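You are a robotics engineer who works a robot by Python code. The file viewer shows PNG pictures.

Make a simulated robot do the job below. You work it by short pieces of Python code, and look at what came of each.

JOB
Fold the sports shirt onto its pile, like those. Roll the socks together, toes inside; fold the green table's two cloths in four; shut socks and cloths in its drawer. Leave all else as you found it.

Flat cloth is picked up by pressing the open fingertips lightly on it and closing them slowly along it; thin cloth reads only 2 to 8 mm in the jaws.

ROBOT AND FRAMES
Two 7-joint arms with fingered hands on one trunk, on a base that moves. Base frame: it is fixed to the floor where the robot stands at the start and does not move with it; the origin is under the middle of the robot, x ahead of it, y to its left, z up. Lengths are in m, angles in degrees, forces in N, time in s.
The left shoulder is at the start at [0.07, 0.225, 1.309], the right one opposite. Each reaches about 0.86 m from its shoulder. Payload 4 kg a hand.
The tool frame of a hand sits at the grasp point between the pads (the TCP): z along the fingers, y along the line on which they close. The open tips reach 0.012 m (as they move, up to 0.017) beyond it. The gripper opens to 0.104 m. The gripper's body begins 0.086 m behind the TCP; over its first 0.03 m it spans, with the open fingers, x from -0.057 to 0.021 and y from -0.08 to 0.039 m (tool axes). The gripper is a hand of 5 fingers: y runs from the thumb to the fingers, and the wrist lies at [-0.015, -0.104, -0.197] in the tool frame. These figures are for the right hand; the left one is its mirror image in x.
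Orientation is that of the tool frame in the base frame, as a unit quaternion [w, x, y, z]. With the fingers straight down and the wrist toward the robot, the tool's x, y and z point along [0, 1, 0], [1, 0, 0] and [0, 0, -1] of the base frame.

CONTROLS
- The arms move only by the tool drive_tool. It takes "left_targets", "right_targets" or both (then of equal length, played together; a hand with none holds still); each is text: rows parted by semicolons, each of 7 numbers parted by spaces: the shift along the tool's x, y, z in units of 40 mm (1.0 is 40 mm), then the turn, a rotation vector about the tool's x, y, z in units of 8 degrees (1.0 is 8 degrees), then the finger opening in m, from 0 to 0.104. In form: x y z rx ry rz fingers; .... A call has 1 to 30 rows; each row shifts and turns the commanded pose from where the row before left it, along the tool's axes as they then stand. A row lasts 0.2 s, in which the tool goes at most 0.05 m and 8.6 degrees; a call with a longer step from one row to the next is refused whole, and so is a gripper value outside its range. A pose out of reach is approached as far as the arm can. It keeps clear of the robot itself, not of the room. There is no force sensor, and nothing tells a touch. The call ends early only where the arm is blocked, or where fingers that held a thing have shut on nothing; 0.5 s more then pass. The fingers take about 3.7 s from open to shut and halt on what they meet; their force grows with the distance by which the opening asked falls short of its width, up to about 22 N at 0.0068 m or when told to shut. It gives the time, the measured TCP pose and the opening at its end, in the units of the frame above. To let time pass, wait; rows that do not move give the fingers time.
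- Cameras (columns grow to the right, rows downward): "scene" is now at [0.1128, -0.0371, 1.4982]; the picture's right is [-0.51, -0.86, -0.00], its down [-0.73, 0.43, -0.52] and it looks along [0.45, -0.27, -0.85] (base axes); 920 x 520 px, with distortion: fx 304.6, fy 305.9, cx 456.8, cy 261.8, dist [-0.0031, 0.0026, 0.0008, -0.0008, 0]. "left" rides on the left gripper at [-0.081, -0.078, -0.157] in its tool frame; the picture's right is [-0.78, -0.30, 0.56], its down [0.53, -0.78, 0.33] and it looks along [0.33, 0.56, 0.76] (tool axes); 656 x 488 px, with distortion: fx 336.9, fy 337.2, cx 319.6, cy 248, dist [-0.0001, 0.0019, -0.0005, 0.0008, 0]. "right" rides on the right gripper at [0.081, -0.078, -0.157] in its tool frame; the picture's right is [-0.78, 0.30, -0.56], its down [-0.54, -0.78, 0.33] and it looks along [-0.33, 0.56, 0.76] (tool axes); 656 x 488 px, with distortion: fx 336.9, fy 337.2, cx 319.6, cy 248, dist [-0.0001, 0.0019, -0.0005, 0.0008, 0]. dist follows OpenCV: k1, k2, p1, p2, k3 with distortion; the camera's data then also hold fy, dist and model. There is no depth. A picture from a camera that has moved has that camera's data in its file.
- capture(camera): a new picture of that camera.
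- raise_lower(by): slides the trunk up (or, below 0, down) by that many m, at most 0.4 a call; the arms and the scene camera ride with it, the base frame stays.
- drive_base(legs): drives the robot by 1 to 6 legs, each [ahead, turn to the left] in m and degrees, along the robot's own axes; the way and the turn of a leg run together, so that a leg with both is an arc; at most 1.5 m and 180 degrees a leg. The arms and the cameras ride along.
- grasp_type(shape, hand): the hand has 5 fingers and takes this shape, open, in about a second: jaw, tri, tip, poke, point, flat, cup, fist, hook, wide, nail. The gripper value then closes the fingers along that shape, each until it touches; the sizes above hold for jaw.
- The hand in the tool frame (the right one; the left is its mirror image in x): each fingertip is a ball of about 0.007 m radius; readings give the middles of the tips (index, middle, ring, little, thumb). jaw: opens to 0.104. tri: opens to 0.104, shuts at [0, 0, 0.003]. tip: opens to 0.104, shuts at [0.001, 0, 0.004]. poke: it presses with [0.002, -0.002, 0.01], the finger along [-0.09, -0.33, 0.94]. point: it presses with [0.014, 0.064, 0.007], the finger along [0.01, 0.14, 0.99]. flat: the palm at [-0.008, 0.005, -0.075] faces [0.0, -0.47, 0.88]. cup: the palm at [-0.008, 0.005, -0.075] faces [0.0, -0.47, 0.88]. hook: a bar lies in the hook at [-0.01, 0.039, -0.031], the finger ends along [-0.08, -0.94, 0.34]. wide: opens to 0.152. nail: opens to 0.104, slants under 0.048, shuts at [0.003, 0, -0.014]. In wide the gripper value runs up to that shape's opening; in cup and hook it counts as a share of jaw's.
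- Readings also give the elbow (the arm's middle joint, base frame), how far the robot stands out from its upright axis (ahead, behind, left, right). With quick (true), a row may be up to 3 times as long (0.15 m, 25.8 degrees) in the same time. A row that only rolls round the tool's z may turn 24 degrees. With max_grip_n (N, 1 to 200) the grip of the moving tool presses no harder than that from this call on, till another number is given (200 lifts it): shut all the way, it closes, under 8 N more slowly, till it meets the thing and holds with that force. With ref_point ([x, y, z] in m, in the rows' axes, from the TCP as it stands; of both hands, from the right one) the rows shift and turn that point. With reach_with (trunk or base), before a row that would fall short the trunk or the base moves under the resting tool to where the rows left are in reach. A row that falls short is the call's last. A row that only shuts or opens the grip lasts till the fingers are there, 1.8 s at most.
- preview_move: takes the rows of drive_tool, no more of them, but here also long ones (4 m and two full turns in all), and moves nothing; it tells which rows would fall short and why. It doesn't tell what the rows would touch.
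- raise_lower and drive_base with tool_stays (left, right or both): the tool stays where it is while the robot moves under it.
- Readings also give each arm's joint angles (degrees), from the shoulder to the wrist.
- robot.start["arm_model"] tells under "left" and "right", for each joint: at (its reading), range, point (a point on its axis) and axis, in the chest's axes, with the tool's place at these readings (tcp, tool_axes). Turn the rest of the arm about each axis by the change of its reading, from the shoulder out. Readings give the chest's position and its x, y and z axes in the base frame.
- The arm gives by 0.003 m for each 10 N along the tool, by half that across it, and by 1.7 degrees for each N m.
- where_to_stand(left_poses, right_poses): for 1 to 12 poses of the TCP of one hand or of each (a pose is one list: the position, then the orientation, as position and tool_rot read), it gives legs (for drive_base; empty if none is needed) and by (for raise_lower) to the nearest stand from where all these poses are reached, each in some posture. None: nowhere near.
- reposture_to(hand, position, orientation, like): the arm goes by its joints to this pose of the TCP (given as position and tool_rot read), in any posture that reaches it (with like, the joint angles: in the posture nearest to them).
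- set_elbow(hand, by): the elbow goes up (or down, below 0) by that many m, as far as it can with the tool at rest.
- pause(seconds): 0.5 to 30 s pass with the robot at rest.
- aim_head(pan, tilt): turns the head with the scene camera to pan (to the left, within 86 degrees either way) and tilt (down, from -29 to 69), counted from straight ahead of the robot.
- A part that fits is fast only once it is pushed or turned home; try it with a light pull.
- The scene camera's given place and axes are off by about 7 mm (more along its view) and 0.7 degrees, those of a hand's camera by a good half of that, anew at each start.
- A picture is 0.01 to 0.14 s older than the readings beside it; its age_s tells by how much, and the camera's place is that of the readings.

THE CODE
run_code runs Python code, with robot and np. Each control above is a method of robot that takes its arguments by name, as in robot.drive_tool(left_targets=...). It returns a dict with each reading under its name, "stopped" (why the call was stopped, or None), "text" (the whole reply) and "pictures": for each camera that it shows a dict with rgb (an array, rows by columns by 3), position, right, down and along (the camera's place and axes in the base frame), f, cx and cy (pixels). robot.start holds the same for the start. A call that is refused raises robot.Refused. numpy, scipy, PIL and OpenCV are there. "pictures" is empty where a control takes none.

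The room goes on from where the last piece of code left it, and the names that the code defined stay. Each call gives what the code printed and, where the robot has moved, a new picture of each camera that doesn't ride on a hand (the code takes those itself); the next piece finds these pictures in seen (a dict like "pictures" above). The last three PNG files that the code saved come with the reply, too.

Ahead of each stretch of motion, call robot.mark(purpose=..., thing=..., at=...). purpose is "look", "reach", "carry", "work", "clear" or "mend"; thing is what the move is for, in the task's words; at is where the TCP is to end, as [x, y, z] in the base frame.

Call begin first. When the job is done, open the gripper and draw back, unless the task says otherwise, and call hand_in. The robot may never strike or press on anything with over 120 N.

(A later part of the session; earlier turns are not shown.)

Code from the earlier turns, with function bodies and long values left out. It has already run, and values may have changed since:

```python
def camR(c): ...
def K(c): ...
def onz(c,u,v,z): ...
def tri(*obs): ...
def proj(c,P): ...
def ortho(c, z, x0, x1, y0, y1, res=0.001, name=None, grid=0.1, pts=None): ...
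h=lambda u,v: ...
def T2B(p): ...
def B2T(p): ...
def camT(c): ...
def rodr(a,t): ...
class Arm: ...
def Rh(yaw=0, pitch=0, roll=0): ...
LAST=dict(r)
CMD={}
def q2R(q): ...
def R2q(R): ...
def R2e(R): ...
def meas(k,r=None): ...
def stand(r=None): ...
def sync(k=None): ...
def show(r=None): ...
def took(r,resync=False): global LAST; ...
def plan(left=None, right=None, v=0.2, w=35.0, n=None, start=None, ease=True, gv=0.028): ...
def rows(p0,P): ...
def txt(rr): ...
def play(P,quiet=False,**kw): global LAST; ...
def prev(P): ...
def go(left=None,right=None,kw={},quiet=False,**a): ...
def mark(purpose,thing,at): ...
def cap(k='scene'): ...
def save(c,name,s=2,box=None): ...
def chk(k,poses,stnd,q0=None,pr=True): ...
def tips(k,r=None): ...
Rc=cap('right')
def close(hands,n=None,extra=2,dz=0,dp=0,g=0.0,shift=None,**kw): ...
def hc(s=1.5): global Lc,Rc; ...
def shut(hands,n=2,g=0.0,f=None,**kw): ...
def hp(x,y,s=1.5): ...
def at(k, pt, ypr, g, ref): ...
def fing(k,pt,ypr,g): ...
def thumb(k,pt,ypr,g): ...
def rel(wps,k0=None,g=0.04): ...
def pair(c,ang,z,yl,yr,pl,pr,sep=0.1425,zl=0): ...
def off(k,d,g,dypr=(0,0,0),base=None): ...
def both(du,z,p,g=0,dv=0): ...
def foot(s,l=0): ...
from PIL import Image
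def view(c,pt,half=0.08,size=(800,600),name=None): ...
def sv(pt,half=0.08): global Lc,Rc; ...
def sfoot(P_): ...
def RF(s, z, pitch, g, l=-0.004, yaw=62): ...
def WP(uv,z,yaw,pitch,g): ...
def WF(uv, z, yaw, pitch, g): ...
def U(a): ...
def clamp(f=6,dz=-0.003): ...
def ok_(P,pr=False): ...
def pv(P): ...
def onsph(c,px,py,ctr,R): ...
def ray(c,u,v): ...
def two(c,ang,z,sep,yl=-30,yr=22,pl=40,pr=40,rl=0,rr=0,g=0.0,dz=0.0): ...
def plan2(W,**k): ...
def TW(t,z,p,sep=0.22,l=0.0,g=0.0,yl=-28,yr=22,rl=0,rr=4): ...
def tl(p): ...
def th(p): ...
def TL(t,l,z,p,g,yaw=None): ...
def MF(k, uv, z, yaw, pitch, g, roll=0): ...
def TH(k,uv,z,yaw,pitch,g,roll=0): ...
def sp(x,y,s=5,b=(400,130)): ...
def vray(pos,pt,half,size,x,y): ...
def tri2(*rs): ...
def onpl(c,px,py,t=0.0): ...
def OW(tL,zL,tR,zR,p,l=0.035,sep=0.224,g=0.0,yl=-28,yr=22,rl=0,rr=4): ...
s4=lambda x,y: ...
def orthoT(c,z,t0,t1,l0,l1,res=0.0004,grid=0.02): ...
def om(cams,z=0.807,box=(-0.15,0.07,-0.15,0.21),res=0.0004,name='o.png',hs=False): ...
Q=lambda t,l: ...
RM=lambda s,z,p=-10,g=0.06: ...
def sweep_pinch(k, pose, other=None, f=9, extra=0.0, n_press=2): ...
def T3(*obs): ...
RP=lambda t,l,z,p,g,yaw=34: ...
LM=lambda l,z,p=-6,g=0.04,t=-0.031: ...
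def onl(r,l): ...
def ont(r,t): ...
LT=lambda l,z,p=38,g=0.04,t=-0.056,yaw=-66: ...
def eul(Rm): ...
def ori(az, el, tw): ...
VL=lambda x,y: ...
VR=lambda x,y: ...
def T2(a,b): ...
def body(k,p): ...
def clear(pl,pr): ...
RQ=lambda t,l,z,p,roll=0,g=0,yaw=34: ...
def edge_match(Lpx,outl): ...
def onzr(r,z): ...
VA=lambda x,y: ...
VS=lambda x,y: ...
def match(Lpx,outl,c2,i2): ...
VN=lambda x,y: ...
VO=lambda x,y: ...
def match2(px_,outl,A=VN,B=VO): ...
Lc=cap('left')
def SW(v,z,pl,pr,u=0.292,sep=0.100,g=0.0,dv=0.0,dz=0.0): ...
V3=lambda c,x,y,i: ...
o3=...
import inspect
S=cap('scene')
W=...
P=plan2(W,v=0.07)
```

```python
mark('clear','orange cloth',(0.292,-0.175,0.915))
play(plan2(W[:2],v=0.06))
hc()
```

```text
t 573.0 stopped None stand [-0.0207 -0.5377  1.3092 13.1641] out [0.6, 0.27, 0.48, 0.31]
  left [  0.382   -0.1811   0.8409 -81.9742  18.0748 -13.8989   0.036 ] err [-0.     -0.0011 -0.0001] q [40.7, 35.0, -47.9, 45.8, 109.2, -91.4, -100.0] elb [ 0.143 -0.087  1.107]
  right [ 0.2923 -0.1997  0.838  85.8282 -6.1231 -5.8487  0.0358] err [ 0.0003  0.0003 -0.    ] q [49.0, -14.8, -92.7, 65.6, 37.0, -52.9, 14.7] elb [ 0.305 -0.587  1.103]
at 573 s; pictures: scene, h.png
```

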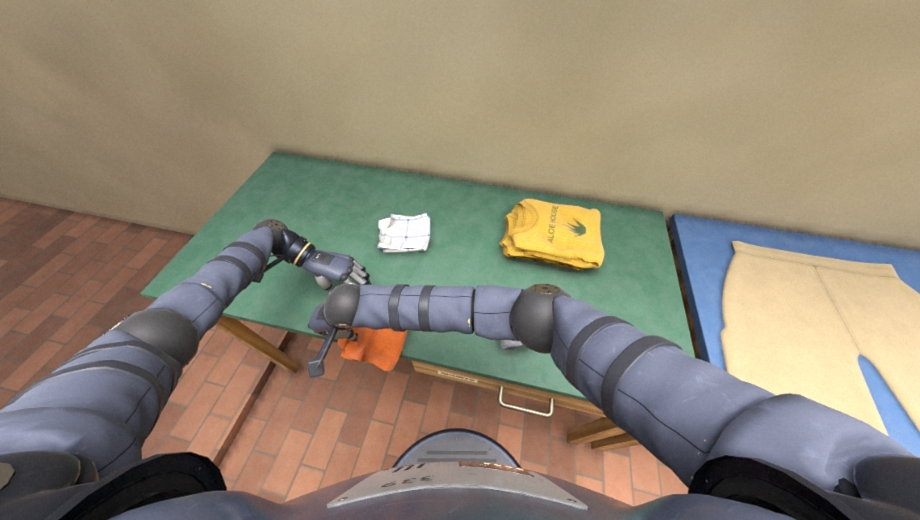

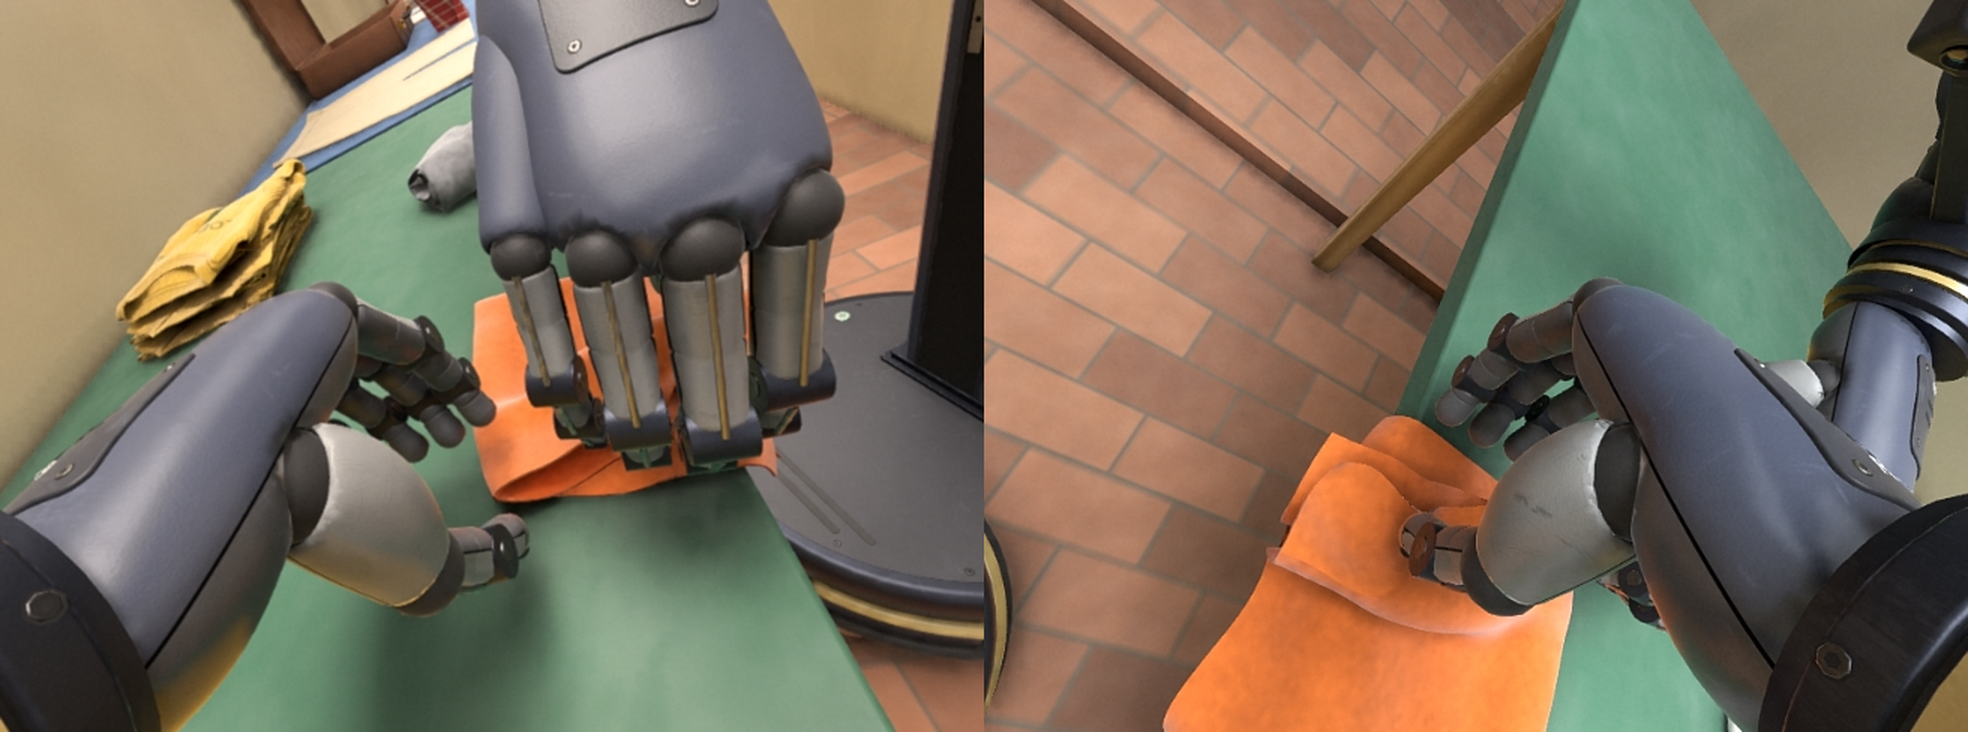

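```python
W=[([0.392,-0.155,0.885,-76,14,-10,0.04],[0.290,-0.205,0.885,82,-2,-6,0.04]),
   ([0.400,-0.140,0.925,-55,8,-4,0.05],[0.280,-0.290,0.930,62,4,-4,0.05]),
   ([0.380,-0.150,0.940,-25,5,0,0.06],[0.270,-0.420,0.945,30,8,0,0.06])]
for w in W: print(clear(*w))
P=plan2(W,v=0.2,w=40)
print(len(P['left']),pv(P))
mark('clear','orange cloth',(0.27,-0.42,0.945))
play(P)
hc(); S=cap('scene')
o3(0.812,(0.22,0.46,-0.39,-0.13))
```

```text
([(np.float64(0.043), 'idx', 'lit'), (np.float64(0.045), 'pip', 'litpip')], (np.float64(0.867), 'th'))
([(np.float64(0.106), 'pip', 'litpip'), (np.float64(0.116), 'mcp', 'litpip')], (np.float64(0.909), 'th'))
([(np.float64(0.187), 'cam', 'mcp'), (np.float64(0.19), 'cam', 'cam')], (np.float64(0.926), 'th'))
11 True
t 575.7 stopped None stand [-0.0208 -0.5379  1.3092 13.1641] out [0.55, 0.27, 0.6, 0.36]
  left [  0.3799  -0.1507   0.9396 -24.8576   4.9618  -0.0049   0.0589] err [-0.0001 -0.0007 -0.0004] q [22.5, 69.4, -44.2, 110.5, 68.5, -36.9, -5.5] elb [-0.012  0.008  1.196]
  right [ 0.2707 -0.4196  0.9449 29.8582  8.1788  0.0031  0.0588] err [ 0.0007  0.0004 -0.0001] q [31.2, 15.9, -88.6, 129.1, -12.0, -100.6, 71.9] elb [ 0.278 -0.772  1.033]
at 576 s; pictures: scene, h.png, o.png
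```

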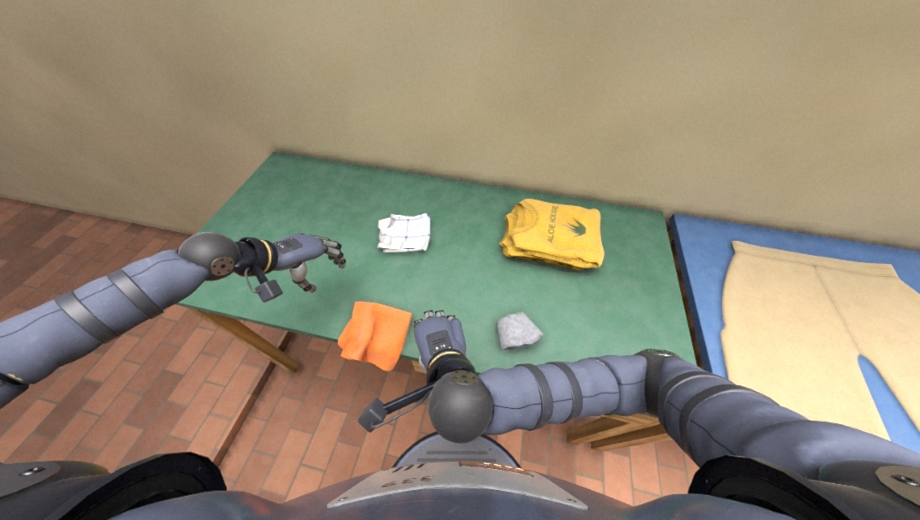

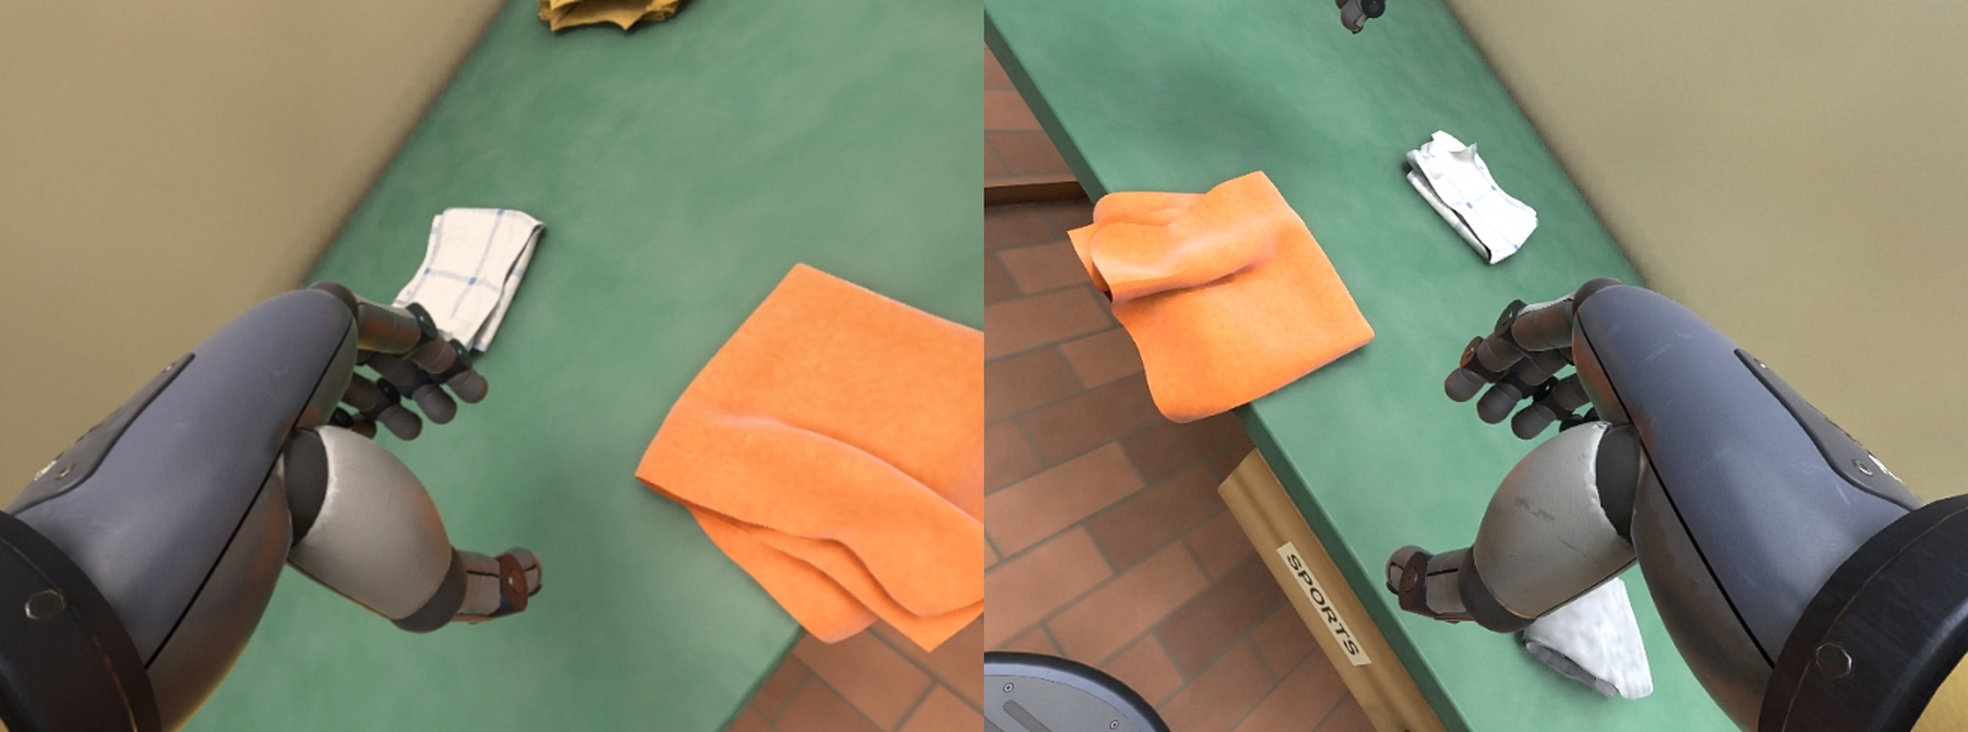

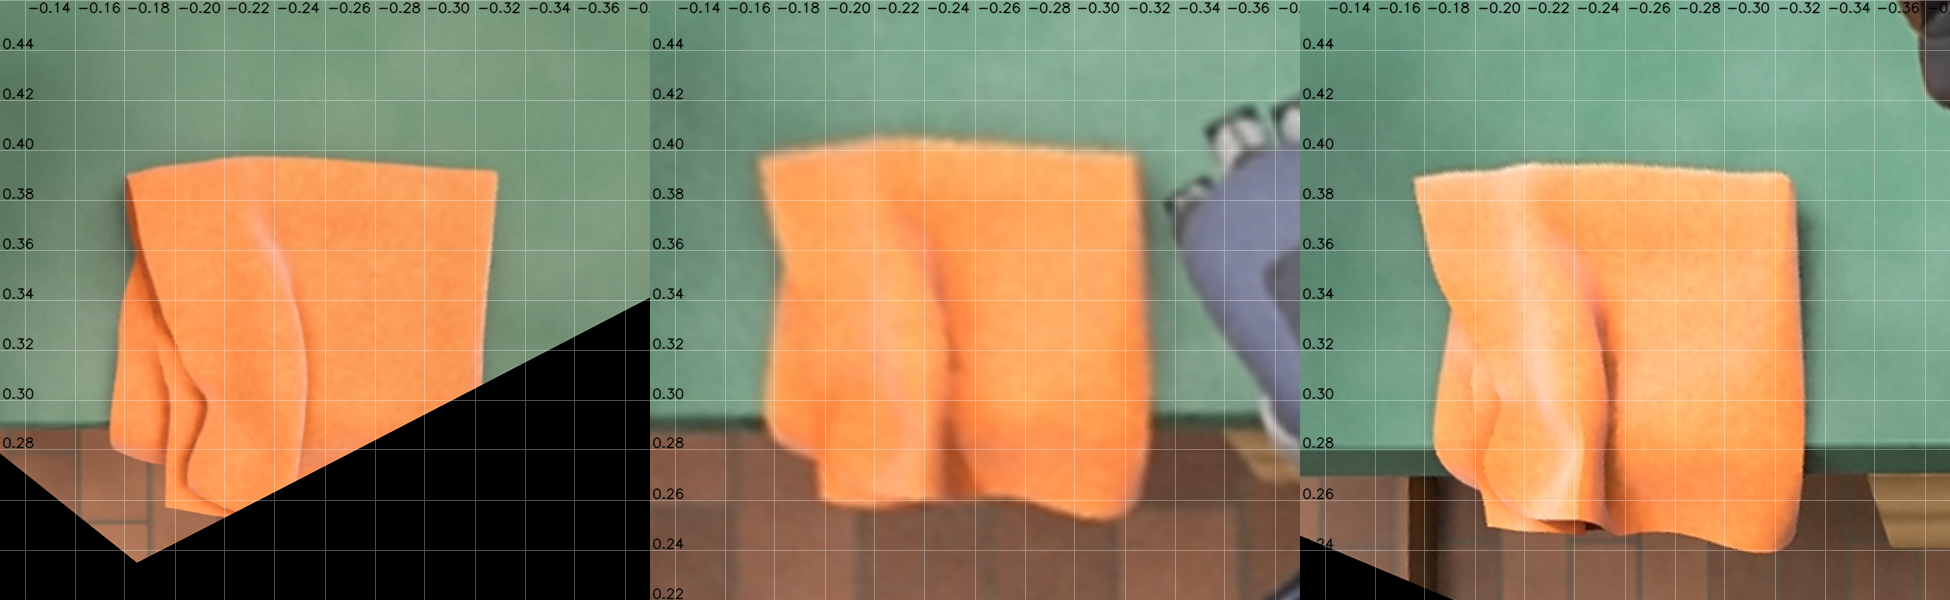

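```python
a=view(Rc,(0.31,-0.24,0.815),0.10,900); b=view(Lc,(0.32,-0.22,0.815),0.10,900)
print(type(a))
Image.fromarray(np.hstack([np.asarray(a),np.asarray(b)])).save('v.png')
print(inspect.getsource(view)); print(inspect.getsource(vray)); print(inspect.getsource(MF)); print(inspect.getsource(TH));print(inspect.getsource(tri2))
```

```text
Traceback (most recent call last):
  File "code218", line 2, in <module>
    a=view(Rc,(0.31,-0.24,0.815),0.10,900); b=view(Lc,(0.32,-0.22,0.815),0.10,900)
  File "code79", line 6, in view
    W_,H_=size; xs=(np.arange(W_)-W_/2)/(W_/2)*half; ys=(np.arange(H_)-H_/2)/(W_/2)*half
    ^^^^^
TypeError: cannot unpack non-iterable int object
at 576 s; pictures: none, as the robot has not moved
```

```python
Image.fromarray(np.hstack([view(Lc,(0.32,-0.23,0.815),0.09,(900,800)),view(Rc,(0.31,-0.24,0.815),0.10,(900,800))])).save('v.png')
print(Lc['position'],Rc['position'])
```

```text
[ 0.2632 -0.1866  1.0885] [ 0.144  -0.3992  1.0891]
at 576 s; pictures: v.png
```

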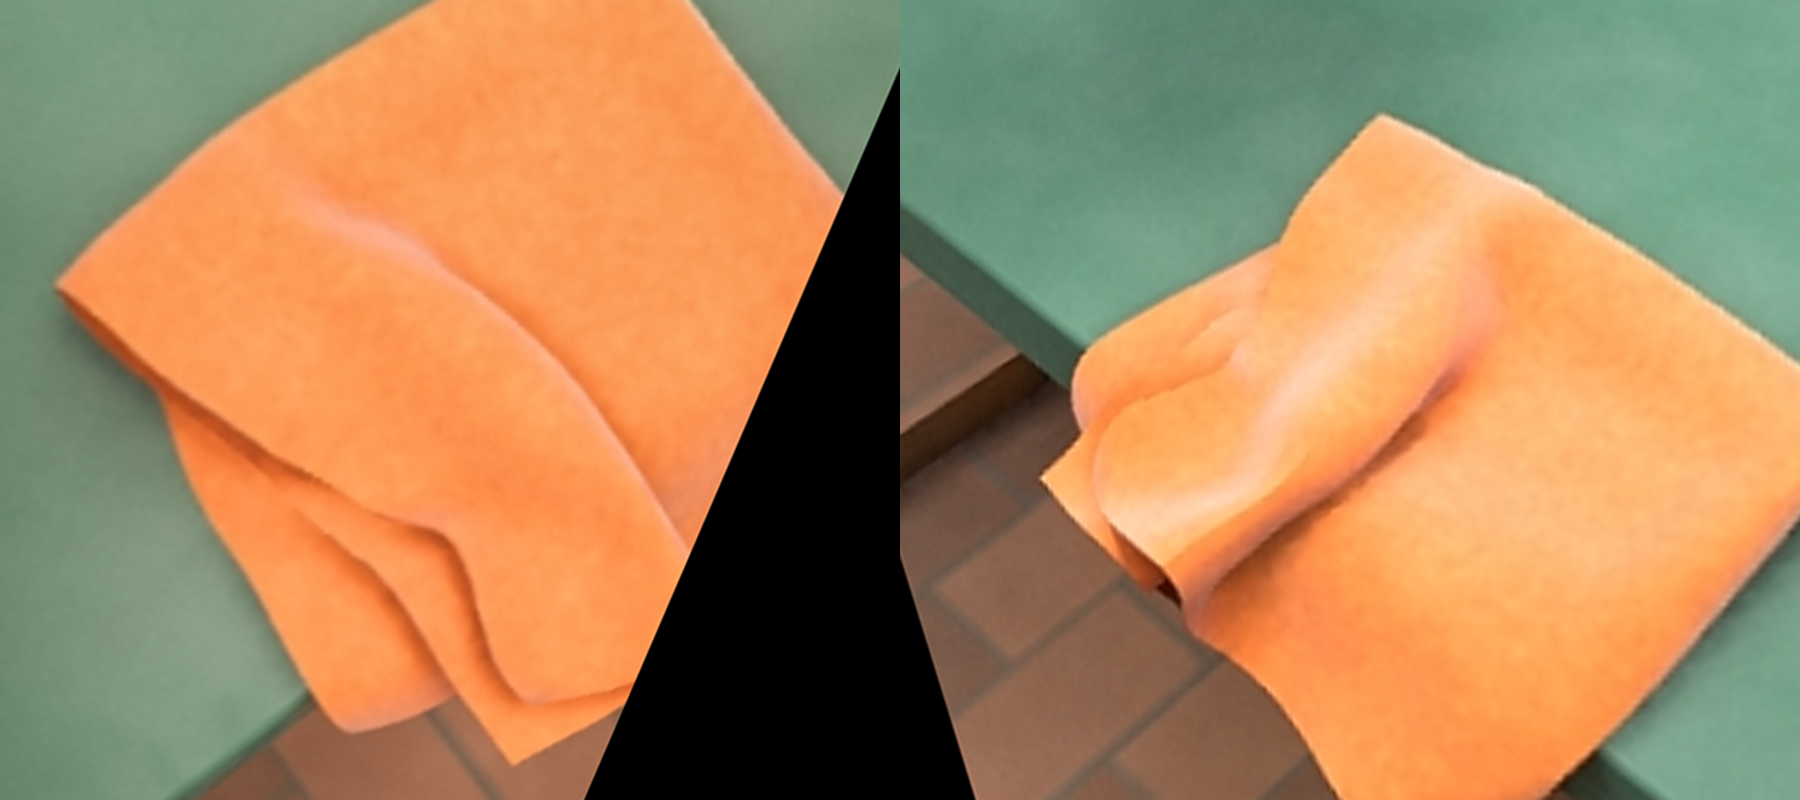

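```python
pin=TH('right',(0.318,-0.310),0.818,5,6,0.04,roll=20)
c0=MF('left',(0.316,-0.270),0.8235,-80,-6,0.06)
c1=MF('left',(0.314,-0.165),0.8225,-80,-6,0.06)
print(np.round(pin,4),np.round(c0,4))
print(clear(c0,pin))
up=lambda p,dz,du=0,dv=0: [p[0]+du,p[1]+dv,p[2]+dz]+list(p[3:])
W=[(up(c0,0.05,0.015,0.015),up(pin,0.045,-0.005,-0.025)),(up(c0,0.012),up(pin,0.006)),(c0,pin)]
for w in W: print(clear(*w))
P=plan2(W,v=0.16,w=40); print(len(P['left']),pv(P))
print(min(clear(a,b)[0][0][0] for a,b in zip(P['left'],P['right'])))
print(LAST['left_fingertips'])
```

```text
[ 0.3455 -0.3086  0.8237  5.      6.     20.      0.04  ] [  0.2988  -0.2361   0.8313 -80.      -6.       0.       0.06  ]
([(np.float64(0.014), 'pip', 'thenar'), (np.float64(0.022), 'litpip', 'pip')], (np.float64(0.816), 'idx'))
([(np.float64(0.051), 'litpip', 'pip'), (np.float64(0.057), 'pip', 'thenar')], (np.float64(0.866), 'idx'))
([(np.float64(0.013), 'pip', 'thenar'), (np.float64(0.024), 'litpip', 'pip')], (np.float64(0.828), 'idx'))
([(np.float64(0.014), 'pip', 'thenar'), (np.float64(0.022), 'litpip', 'pip')], (np.float64(0.816), 'idx'))
16 True
0.013
[[-0.0064, 0.0367, 0.0046], [0.0101, 0.0368, 0.0039], [0.0287, 0.0368, 0.0003], [0.042, 0.0402, -0.0108], [0.0001, -0.0382, 0.003]]
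at 576 s; pictures: scene
```

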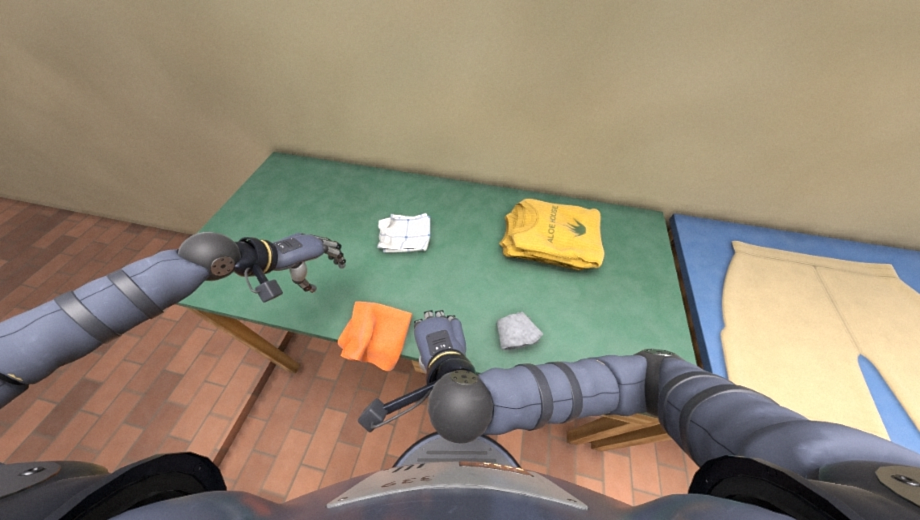

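```python
pin=TH('right',(0.318,-0.312),0.818,0,8,0.04,roll=26)
c0=MF('left',(0.316,-0.267),0.8235,-80,-4,0.06)
c1=MF('left',(0.314,-0.165),0.8225,-80,-6,0.06)
print(clear(c0,pin))
def ftips(k,p):
    g=p[6]; s=-1 if k=='right' else 1
    o=np.array([[-0.0064*s,g/2+0.007,0.0046],[0.0101*s,g/2+0.007,0.004],[0.0287*s,g/2+0.007,0.0003],[0.042*s,g/2+0.01,-0.011],[0,-g/2-0.008,0.003]])
    return (np.array(p[:3])+o@Rh(*p[3:6]).T).round(4)
print(ftips('right',pin)); print(ftips('left',c0))
```

```text
([(np.float64(0.024), 'pip', 'thenar'), (np.float64(0.03), 'idx', 'th')], (np.float64(0.816), 'idx'))
[[ 0.3723 -0.3055  0.827 ]
 [ 0.3732 -0.3206  0.8204]
 [ 0.3739 -0.339   0.8156]
 [ 0.3762 -0.3559  0.8203]
 [ 0.318  -0.312   0.818 ]]
[[ 0.2989 -0.27    0.8229]
 [ 0.3151 -0.2672  0.8235]
 [ 0.3335 -0.2642  0.8272]
 [ 0.3472 -0.2656  0.8383]
 [ 0.2922 -0.1953  0.8297]]
at 576 s; pictures: none, as the robot has not moved
```

```python
W=[(up(c0,0.05,0.015,0.015),up(pin,0.045,-0.005,-0.025)),(up(c0,0.012),up(pin,0.006)),(c0,pin)]
P=plan2(W,v=0.16,w=40); assert pv(P)
mark('work','orange cloth',c1)
play(P,quiet=True)
cm=MF('left',(0.314,-0.205),0.8230,-80,-5,0.06)
go(left=[cm],v=0.05)
hc()
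```

```text
t 581.4 stopped None stand [-0.0207 -0.5379  1.3093 13.1641] out [0.46, 0.27, 0.58, 0.31]
  left [  0.2962  -0.1721   0.8294 -79.9197  -4.7004   0.0131   0.0592] err [-0.0006 -0.0011 -0.0008] q [25.0, 60.0, -54.1, 95.0, 92.7, -58.3, -77.7] elb [ 0.017 -0.013  1.152]
  right [ 0.3462 -0.3128  0.8245 -0.0965  8.234  26.1143  0.0406] err [ 0.0009  0.0005 -0.0001] q [21.9, 5.2, -80.5, 90.0, -26.7, -70.4, 109.2] elb [ 0.224 -0.723  1.004]
at 581 s; pictures: scene, h.png
```

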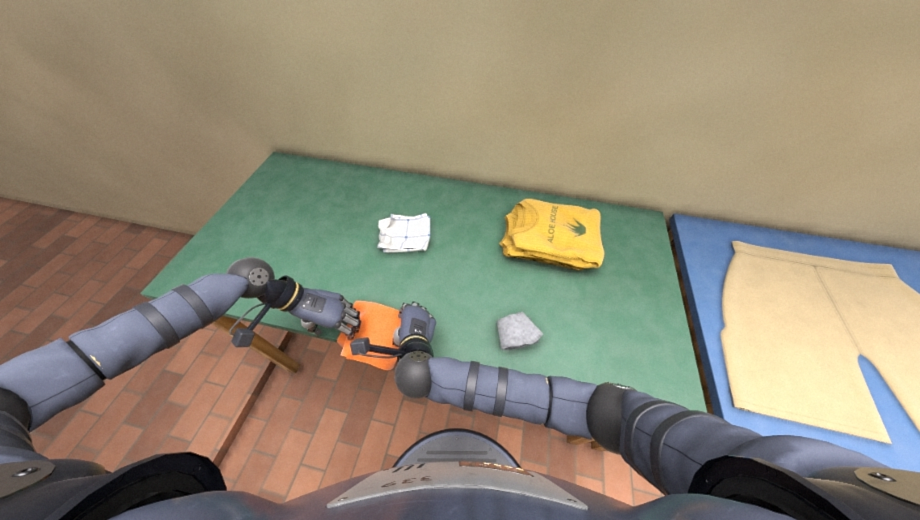

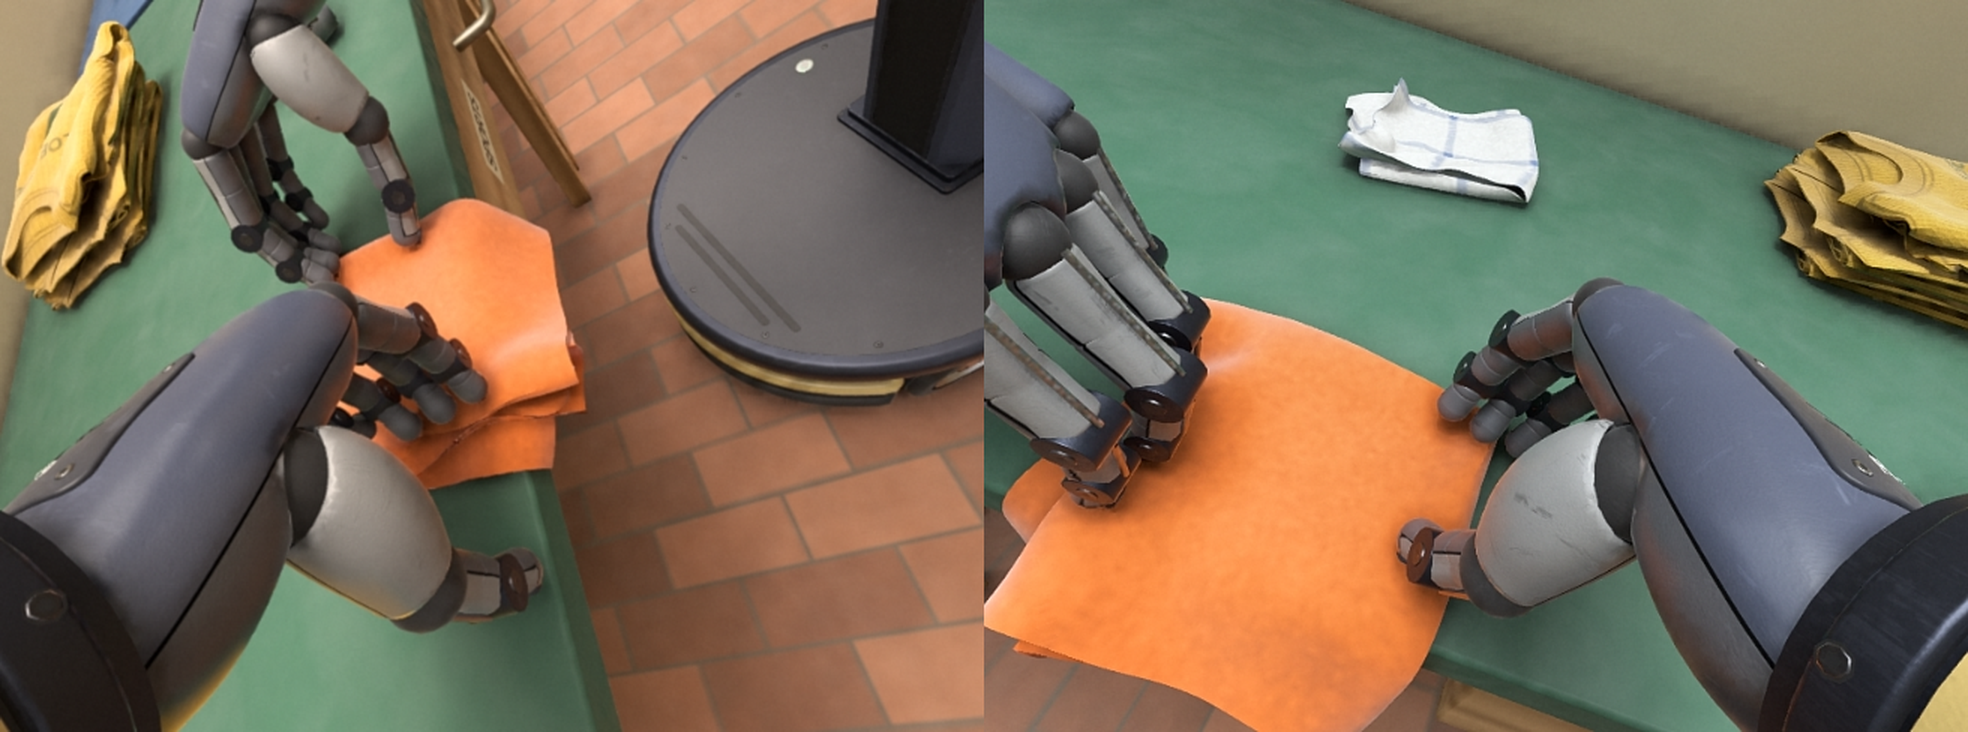

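```python
go(left=[c1],v=0.05,quiet=True)
W=[(up(c1,0.03,0,0.01),up(pin,0.012)),
   ([0.33,-0.12,0.91,-55,0,0,0.06],[0.335,-0.34,0.885,5,8,18,0.05]),
   ([0.36,-0.13,0.94,-30,5,0,0.06],[0.30,-0.39,0.935,15,8,8,0.06])]
P=plan2(W,v=0.18,w=40); assert pv(P)
mark('clear','orange cloth',W[-1][0])
play(P)
hc(); S=cap('scene')
o3(0.812,(0.22,0.46,-0.39,-0.13))
```

```text
t 585.7 stopped None stand [-0.0208 -0.538   1.3096 13.1641] out [0.53, 0.27, 0.61, 0.34]
  left [  0.3598  -0.1312   0.94   -29.9981   5.3207  -0.0636   0.0592] err [-0.0002 -0.0012 -0.    ] q [24.0, 75.0, -48.2, 108.7, 84.2, -32.5, -22.1] elb [-0.025  0.015  1.224]
  right [ 0.3009 -0.3897  0.935  14.9263  8.1622  7.9751  0.0588] err [ 0.0009  0.0003 -0.    ] q [28.0, 11.7, -82.8, 120.8, -14.8, -98.9, 81.9] elb [ 0.261 -0.752  1.022]
at 586 s; pictures: scene, h.png, o.png
```

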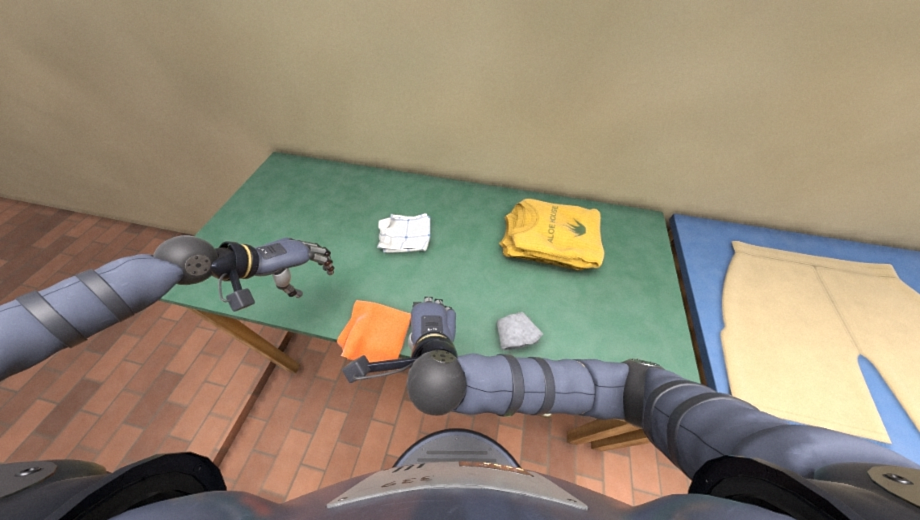

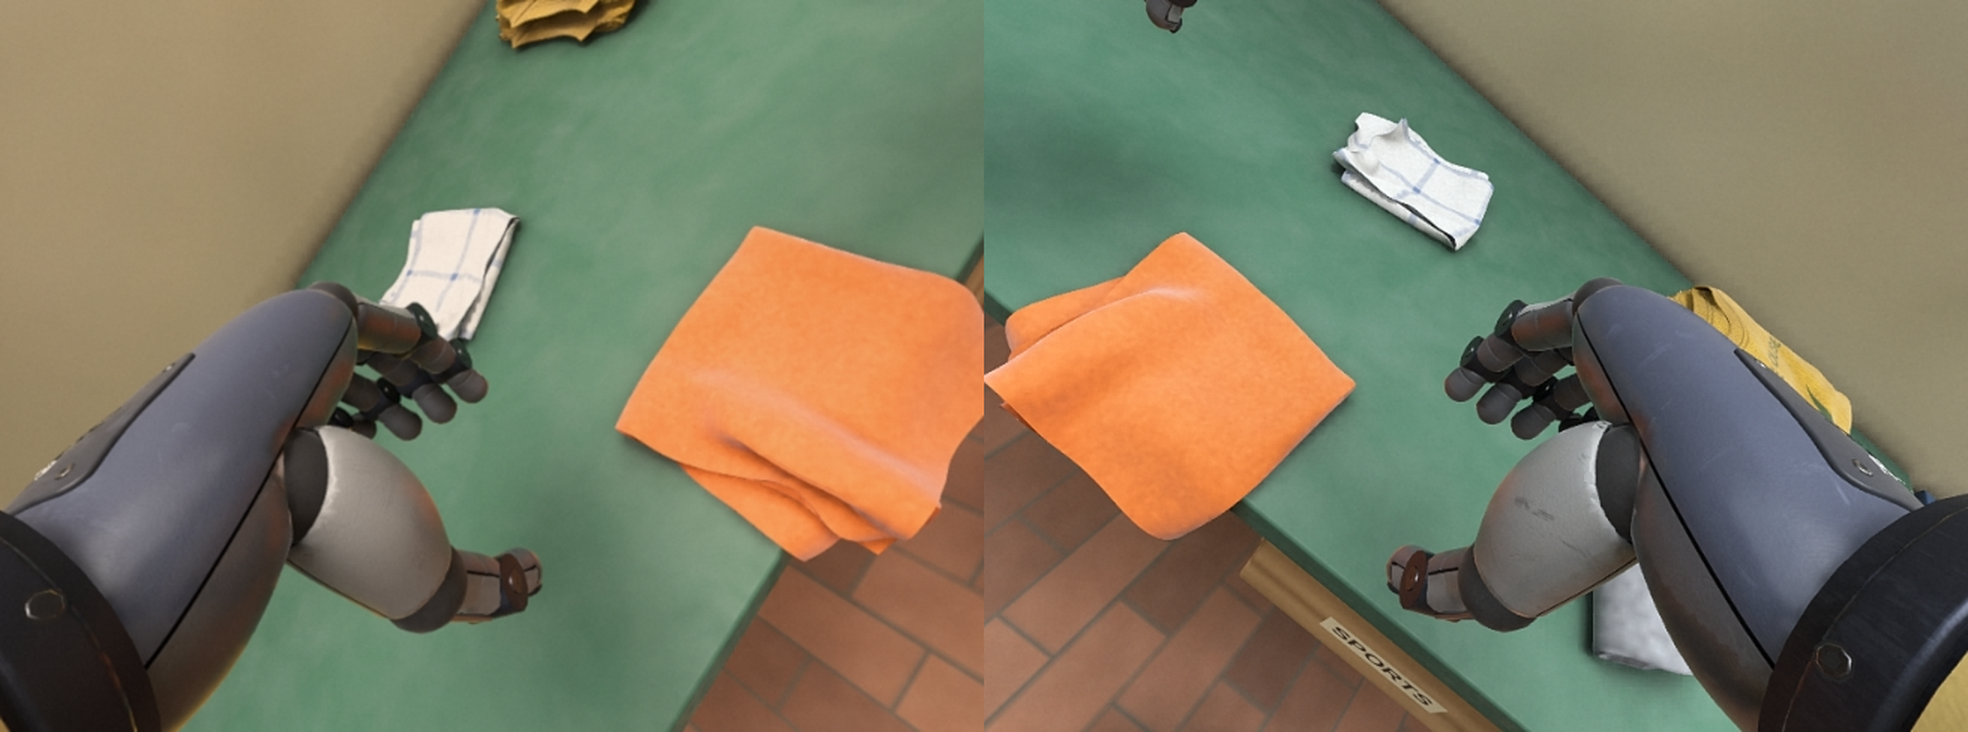

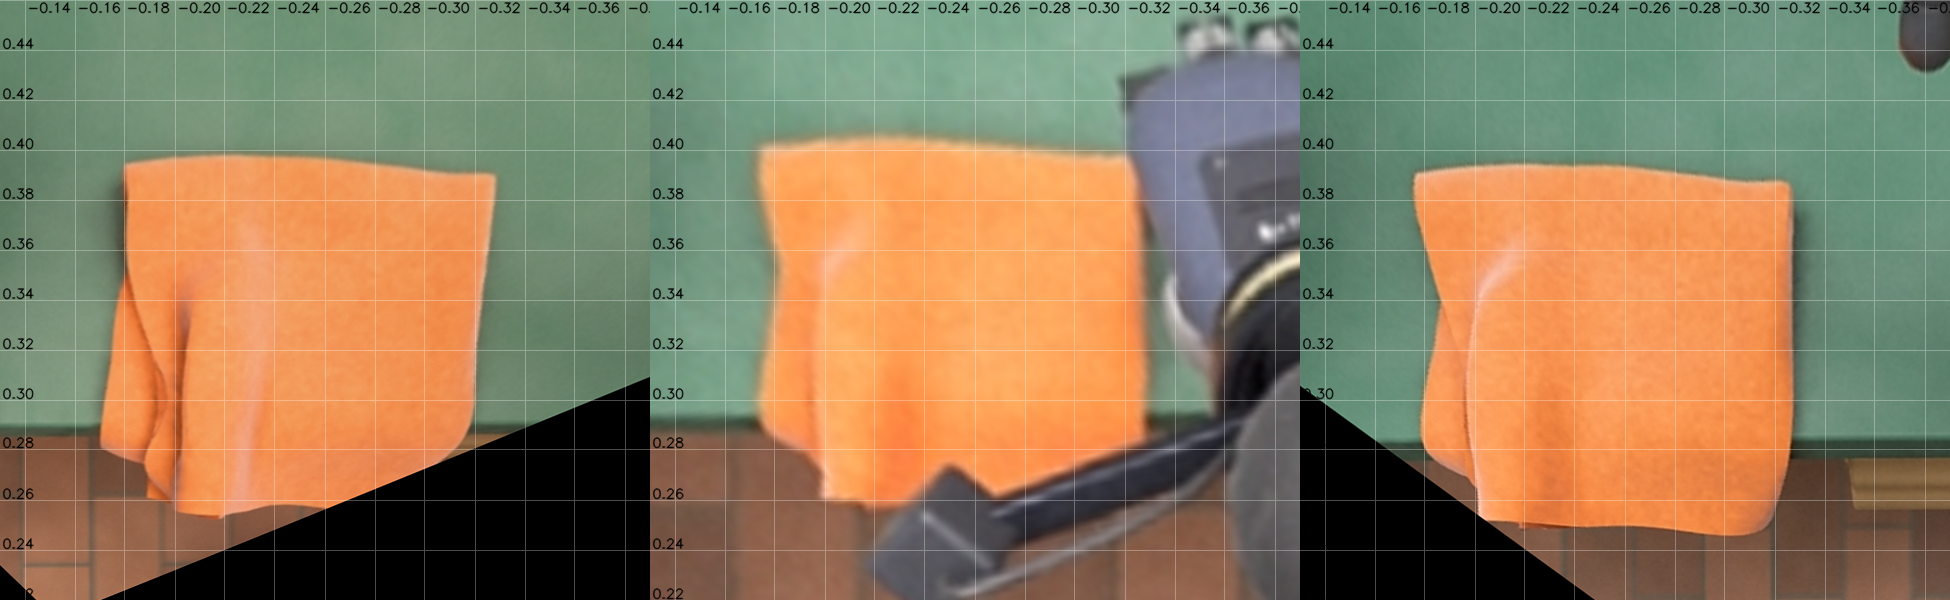

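```python
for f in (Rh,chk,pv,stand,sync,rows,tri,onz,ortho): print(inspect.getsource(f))
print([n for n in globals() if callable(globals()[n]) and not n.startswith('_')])
save(S,'s.png',4,box=(380,300,640,470))
```

```text
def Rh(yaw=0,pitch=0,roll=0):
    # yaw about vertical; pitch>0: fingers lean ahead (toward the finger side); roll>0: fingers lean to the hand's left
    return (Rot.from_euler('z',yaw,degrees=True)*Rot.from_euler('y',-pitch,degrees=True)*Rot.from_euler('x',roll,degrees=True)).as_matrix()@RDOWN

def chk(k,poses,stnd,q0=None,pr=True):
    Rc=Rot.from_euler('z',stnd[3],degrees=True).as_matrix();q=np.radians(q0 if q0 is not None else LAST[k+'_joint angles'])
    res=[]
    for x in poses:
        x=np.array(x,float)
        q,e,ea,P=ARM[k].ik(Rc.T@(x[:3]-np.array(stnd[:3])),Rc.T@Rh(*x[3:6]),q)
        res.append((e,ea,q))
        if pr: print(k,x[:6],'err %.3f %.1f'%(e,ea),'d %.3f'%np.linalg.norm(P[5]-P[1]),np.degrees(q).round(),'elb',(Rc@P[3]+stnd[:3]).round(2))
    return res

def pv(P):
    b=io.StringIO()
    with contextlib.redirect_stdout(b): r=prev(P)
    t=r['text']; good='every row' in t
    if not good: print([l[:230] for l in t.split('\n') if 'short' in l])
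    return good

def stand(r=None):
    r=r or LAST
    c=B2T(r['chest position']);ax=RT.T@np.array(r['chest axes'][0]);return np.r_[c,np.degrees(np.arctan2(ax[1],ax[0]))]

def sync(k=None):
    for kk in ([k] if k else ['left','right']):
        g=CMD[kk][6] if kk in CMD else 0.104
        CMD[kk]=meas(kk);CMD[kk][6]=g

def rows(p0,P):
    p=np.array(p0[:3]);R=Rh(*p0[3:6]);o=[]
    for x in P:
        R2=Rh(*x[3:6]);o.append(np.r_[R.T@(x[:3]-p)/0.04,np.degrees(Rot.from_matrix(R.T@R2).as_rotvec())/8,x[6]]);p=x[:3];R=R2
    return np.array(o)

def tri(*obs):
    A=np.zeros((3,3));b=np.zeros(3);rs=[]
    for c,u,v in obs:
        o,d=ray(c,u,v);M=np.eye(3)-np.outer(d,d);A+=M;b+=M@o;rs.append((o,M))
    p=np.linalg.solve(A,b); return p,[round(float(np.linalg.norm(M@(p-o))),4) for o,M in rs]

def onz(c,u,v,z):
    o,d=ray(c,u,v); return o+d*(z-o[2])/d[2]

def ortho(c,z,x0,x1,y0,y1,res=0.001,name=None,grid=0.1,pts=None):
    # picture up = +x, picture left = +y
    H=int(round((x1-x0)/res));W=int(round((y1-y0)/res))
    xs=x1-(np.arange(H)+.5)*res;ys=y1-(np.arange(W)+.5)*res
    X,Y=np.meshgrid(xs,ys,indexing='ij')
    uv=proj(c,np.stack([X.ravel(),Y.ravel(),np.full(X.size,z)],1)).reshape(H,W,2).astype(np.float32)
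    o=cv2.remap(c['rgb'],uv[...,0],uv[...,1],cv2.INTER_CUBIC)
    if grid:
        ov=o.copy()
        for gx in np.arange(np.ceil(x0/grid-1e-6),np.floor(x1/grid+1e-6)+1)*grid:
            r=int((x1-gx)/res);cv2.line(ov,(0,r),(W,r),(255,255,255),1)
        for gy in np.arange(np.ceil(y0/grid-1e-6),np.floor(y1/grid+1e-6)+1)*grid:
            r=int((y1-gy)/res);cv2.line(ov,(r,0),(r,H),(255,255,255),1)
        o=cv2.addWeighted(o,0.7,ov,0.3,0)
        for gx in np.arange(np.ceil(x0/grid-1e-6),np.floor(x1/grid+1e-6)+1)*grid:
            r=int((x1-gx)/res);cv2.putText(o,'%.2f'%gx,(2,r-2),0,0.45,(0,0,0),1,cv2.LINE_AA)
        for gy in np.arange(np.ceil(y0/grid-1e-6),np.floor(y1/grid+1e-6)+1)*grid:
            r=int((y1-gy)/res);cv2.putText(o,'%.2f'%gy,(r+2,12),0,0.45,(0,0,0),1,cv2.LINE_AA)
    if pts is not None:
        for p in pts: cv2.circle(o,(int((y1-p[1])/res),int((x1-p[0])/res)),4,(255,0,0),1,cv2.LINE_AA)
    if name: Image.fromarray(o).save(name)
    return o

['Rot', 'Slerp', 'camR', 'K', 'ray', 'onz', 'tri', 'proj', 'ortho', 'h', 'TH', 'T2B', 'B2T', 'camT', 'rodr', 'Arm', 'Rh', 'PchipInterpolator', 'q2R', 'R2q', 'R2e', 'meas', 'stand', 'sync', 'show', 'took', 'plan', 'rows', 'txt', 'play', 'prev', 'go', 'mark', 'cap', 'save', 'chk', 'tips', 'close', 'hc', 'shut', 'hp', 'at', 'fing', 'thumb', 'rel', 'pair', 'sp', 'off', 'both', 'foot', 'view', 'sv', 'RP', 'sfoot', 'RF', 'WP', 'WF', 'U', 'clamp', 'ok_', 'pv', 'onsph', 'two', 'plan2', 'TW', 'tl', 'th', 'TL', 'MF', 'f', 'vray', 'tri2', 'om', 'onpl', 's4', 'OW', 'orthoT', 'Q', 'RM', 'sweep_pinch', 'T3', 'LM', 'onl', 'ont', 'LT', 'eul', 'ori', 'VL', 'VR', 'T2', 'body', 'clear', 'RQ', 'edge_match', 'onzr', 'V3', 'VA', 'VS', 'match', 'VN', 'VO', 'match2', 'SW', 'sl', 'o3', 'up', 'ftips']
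at 586 s; pictures: s.png
```

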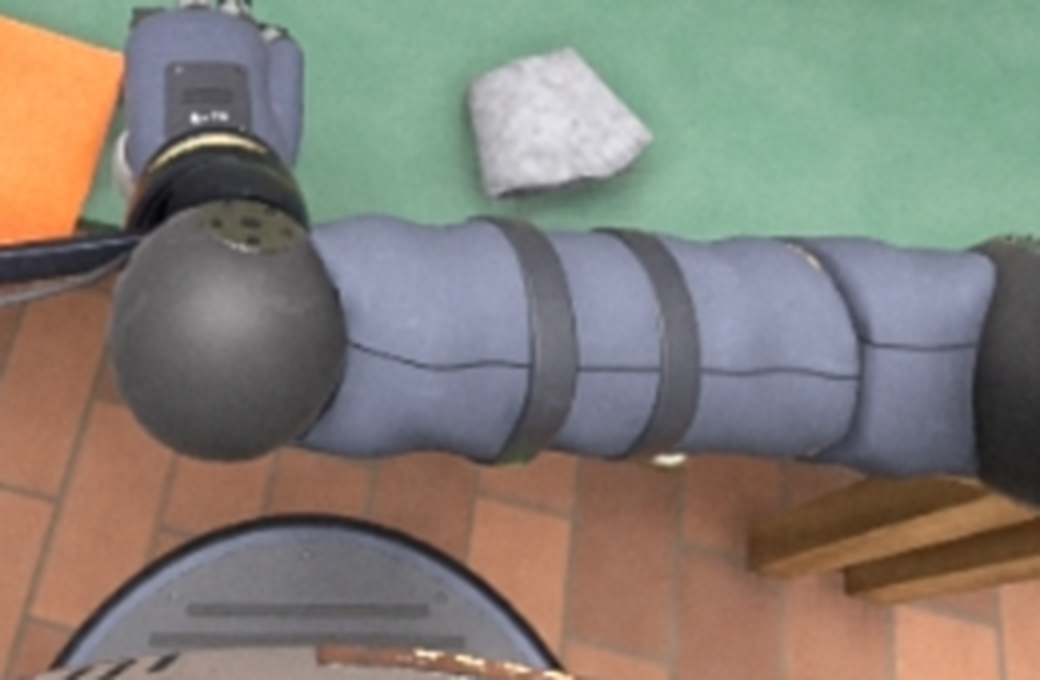

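```python
Rk={'handle':[[0.255,-0.637,0.72,0,32,0],[0.12,-0.637,0.72,0,15,0],[-0.025,-0.637,0.72,0,-5,0]],
 'orange':[[0.275,-0.305,0.805,0,50,25]],
 'lay1':[[0.25,-0.60,0.79,0,15,25],[0.13,-0.60,0.675,0,5,25]],
 'lay2':[[0.25,-0.77,0.79,0,15,25],[0.13,-0.77,0.675,0,5,25]],
 'sock':[[0.40,-0.59,0.815,-62,0,0]],'sock2':[[0.40,-0.59,0.815,118,0,0]],
 'white':[[0.60,-0.28,0.812,30,20,10]]}
Lk={'orange':[[0.275,-0.21,0.805,0,50,-25]],
 'lay1':[[0.25,-0.50,0.79,0,15,-25],[0.13,-0.50,0.675,0,5,-25]],
 'lay2':[[0.25,-0.67,0.79,0,15,-25],[0.13,-0.67,0.675,0,5,-25]],
 'sock':[[0.40,-0.59,0.815,-62,0,0]],'white':[[0.60,-0.28,0.812,14,20,0]]}
for st in ([-0.235,-0.588,1.17,13.2],):
    print(st)
    for n,p in Rk.items(): print(n); chk('right',p,st)
    for n,p in Lk.items(): print(n); chk('left',p,st)
print([ (j['range']) for j in robot.start['arm_model']['right']['joints']] if 'joints' in robot.start['arm_model']['right'] else robot.start['arm_model']['right'])
```

```text
[-0.235, -0.588, 1.17, 13.2]
handle
right [ 0.255 -0.637  0.72   0.    32.     0.   ] err 0.000 0.0 d 0.406 [  9.  34. -62. 109. -47. -73.  92.] elb [-0.02 -0.94  0.89]
right [ 0.12  -0.637  0.72   0.    15.     0.   ] err 0.000 0.0 d 0.329 [-13.  29. -52. 125. -43. -78.  74.] elb [-0.14 -0.94  0.88]
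right [-0.025 -0.637  0.72   0.    -5.     0.   ] err 0.000 0.0 d 0.281 [-30.  24. -53. 135. -40. -86.  66.] elb [-0.23 -0.94  0.9 ]
orange
right [ 0.275 -0.305  0.805  0.    50.    25.   ] err 0.000 0.0 d 0.547 [ 29.  -5. -74.  70. -67. -63. 112.] elb [ 0.03 -0.71  0.89]
lay1
right [ 0.25 -0.6   0.79  0.   15.   25.  ] err 0.000 0.0 d 0.339 [ 16.  46. -57. 123. -12. -59.  95.] elb [ 0.01 -0.99  0.94]
right [ 0.13  -0.6    0.675  0.     5.    25.   ] err 0.000 0.0 d 0.368 [ -6.  39. -54. 117. -26. -52.  98.] elb [-0.09 -0.98  0.9 ]
lay2
right [ 0.25 -0.77  0.79  0.   15.   25.  ] err 0.000 0.0 d 0.335 [  4.  79. -52. 124. -24. -35. 124.] elb [-0.02 -1.1   1.09]
right [ 0.13  -0.77   0.675  0.     5.    25.   ] err 0.000 0.0 d 0.364 [-23.  66. -42. 118. -38. -32. 126.] elb [-0.09 -1.09  1.03]
sock
right [  0.4    -0.59    0.815 -62.      0.      0.   ] err 0.001 0.4 d 0.559 [  45.   -2.  -33.   66.  -16. -112.   94.] elb [ 0.12 -0.71  0.95]
sock2
right [  0.4    -0.59    0.815 118.      0.      0.   ] err 0.000 0.0 d 0.610 [ 68.  21. -69.  43. 104. -82. -91.] elb [ 0.19 -0.82  1.06]
white
right [ 0.6   -0.28   0.812 30.    20.    10.   ] err 0.098 5.7 d 0.641 [  69.  -18. -113.    5.   99.   -6.   16.] elb [ 0.14 -0.61  1.05]
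orange
left [  0.275  -0.21    0.805   0.     50.    -25.   ] err 0.000 0.0 d 0.506 [  4.  16.  11.  83. 105. -45. -74.] elb [-0.2  -0.25  0.86]
lay1
left [  0.25  -0.5    0.79   0.    15.   -25.  ] err 0.000 0.0 d 0.406 [ 18.  22. -48. 109.  12. -48.  49.] elb [-0.14 -0.22  0.88]
left [  0.13   -0.5     0.675   0.      5.    -25.   ] err 0.000 0.0 d 0.407 [  1.  28. -50. 108.   4. -41.  54.] elb [-0.23 -0.21  0.87]
lay2
left [  0.25  -0.67   0.79   0.    15.   -25.  ] err 0.000 0.0 d 0.459 [ 23.   1. -64.  96.  -9. -55.  65.] elb [-0.08 -0.33  0.87]
left [  0.13   -0.67    0.675   0.      5.    -25.   ] err 0.000 0.0 d 0.460 [  9.   7. -69.  96. -17. -51.  72.] elb [-0.17 -0.32  0.85]
sock
left [  0.4    -0.59    0.815 -62.      0.      0.   ] err 0.000 0.0 d 0.619 [ 66.  -9. -67.  37.  77. -56. -40.] elb [ 0.09 -0.35  1.04]
white
left [ 0.6   -0.28   0.812 14.    20.     0.   ] err 0.046 3.4 d 0.641 [  72.   -6. -128.    5.   77.  -13.   53.] elb [ 0.09 -0.33  1.05]
{'at': [-48.85, 63.86, 14.92, 101.86, 54.85, -23.04, 10.72], 'range': [[-66.0, 170.0], [-23.0, 147.0], [-147.0, 147.0], [2.0, 144.0], [-164.0, 164.0], [-115.0, 115.0], [-172.0, 172.0]], 'point': [[0.0699, -0.1547, 0.0001], [0.0699, -0.2247, 0.0001], [0.0371, -0.3136, -0.0286], [-0.0234, -0.5233, -0.107], [0.0588, -0.534, -0.165], [0.2403, -0.5186, -0.2712], [0.2734, -0.5185, -0.3151]], 'axis': [[0.0, -1.0, 0.0002], [-0.658, 0.0002, 0.753], [-0.3318, -0.8978, -0.2897], [0.4837, -0.4256, 0.7648], [0.8608, 0.0733, -0.5036], [0.1491, -0.9825, 0.1117], [0.6017, 0.0005, -0.7987]], 'slides': [False, False, False, False, False, False, False], 'tcp': [0.3447, -0.5035, -0.4684], 'tool_axes': [[-0.0005, 1.0, 0.0002], [1.0, 0.0005, -0.0001], [-0.0001, 0.0002, -1.0]]}
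at 586 s; pictures: none, as the robot has not moved
```

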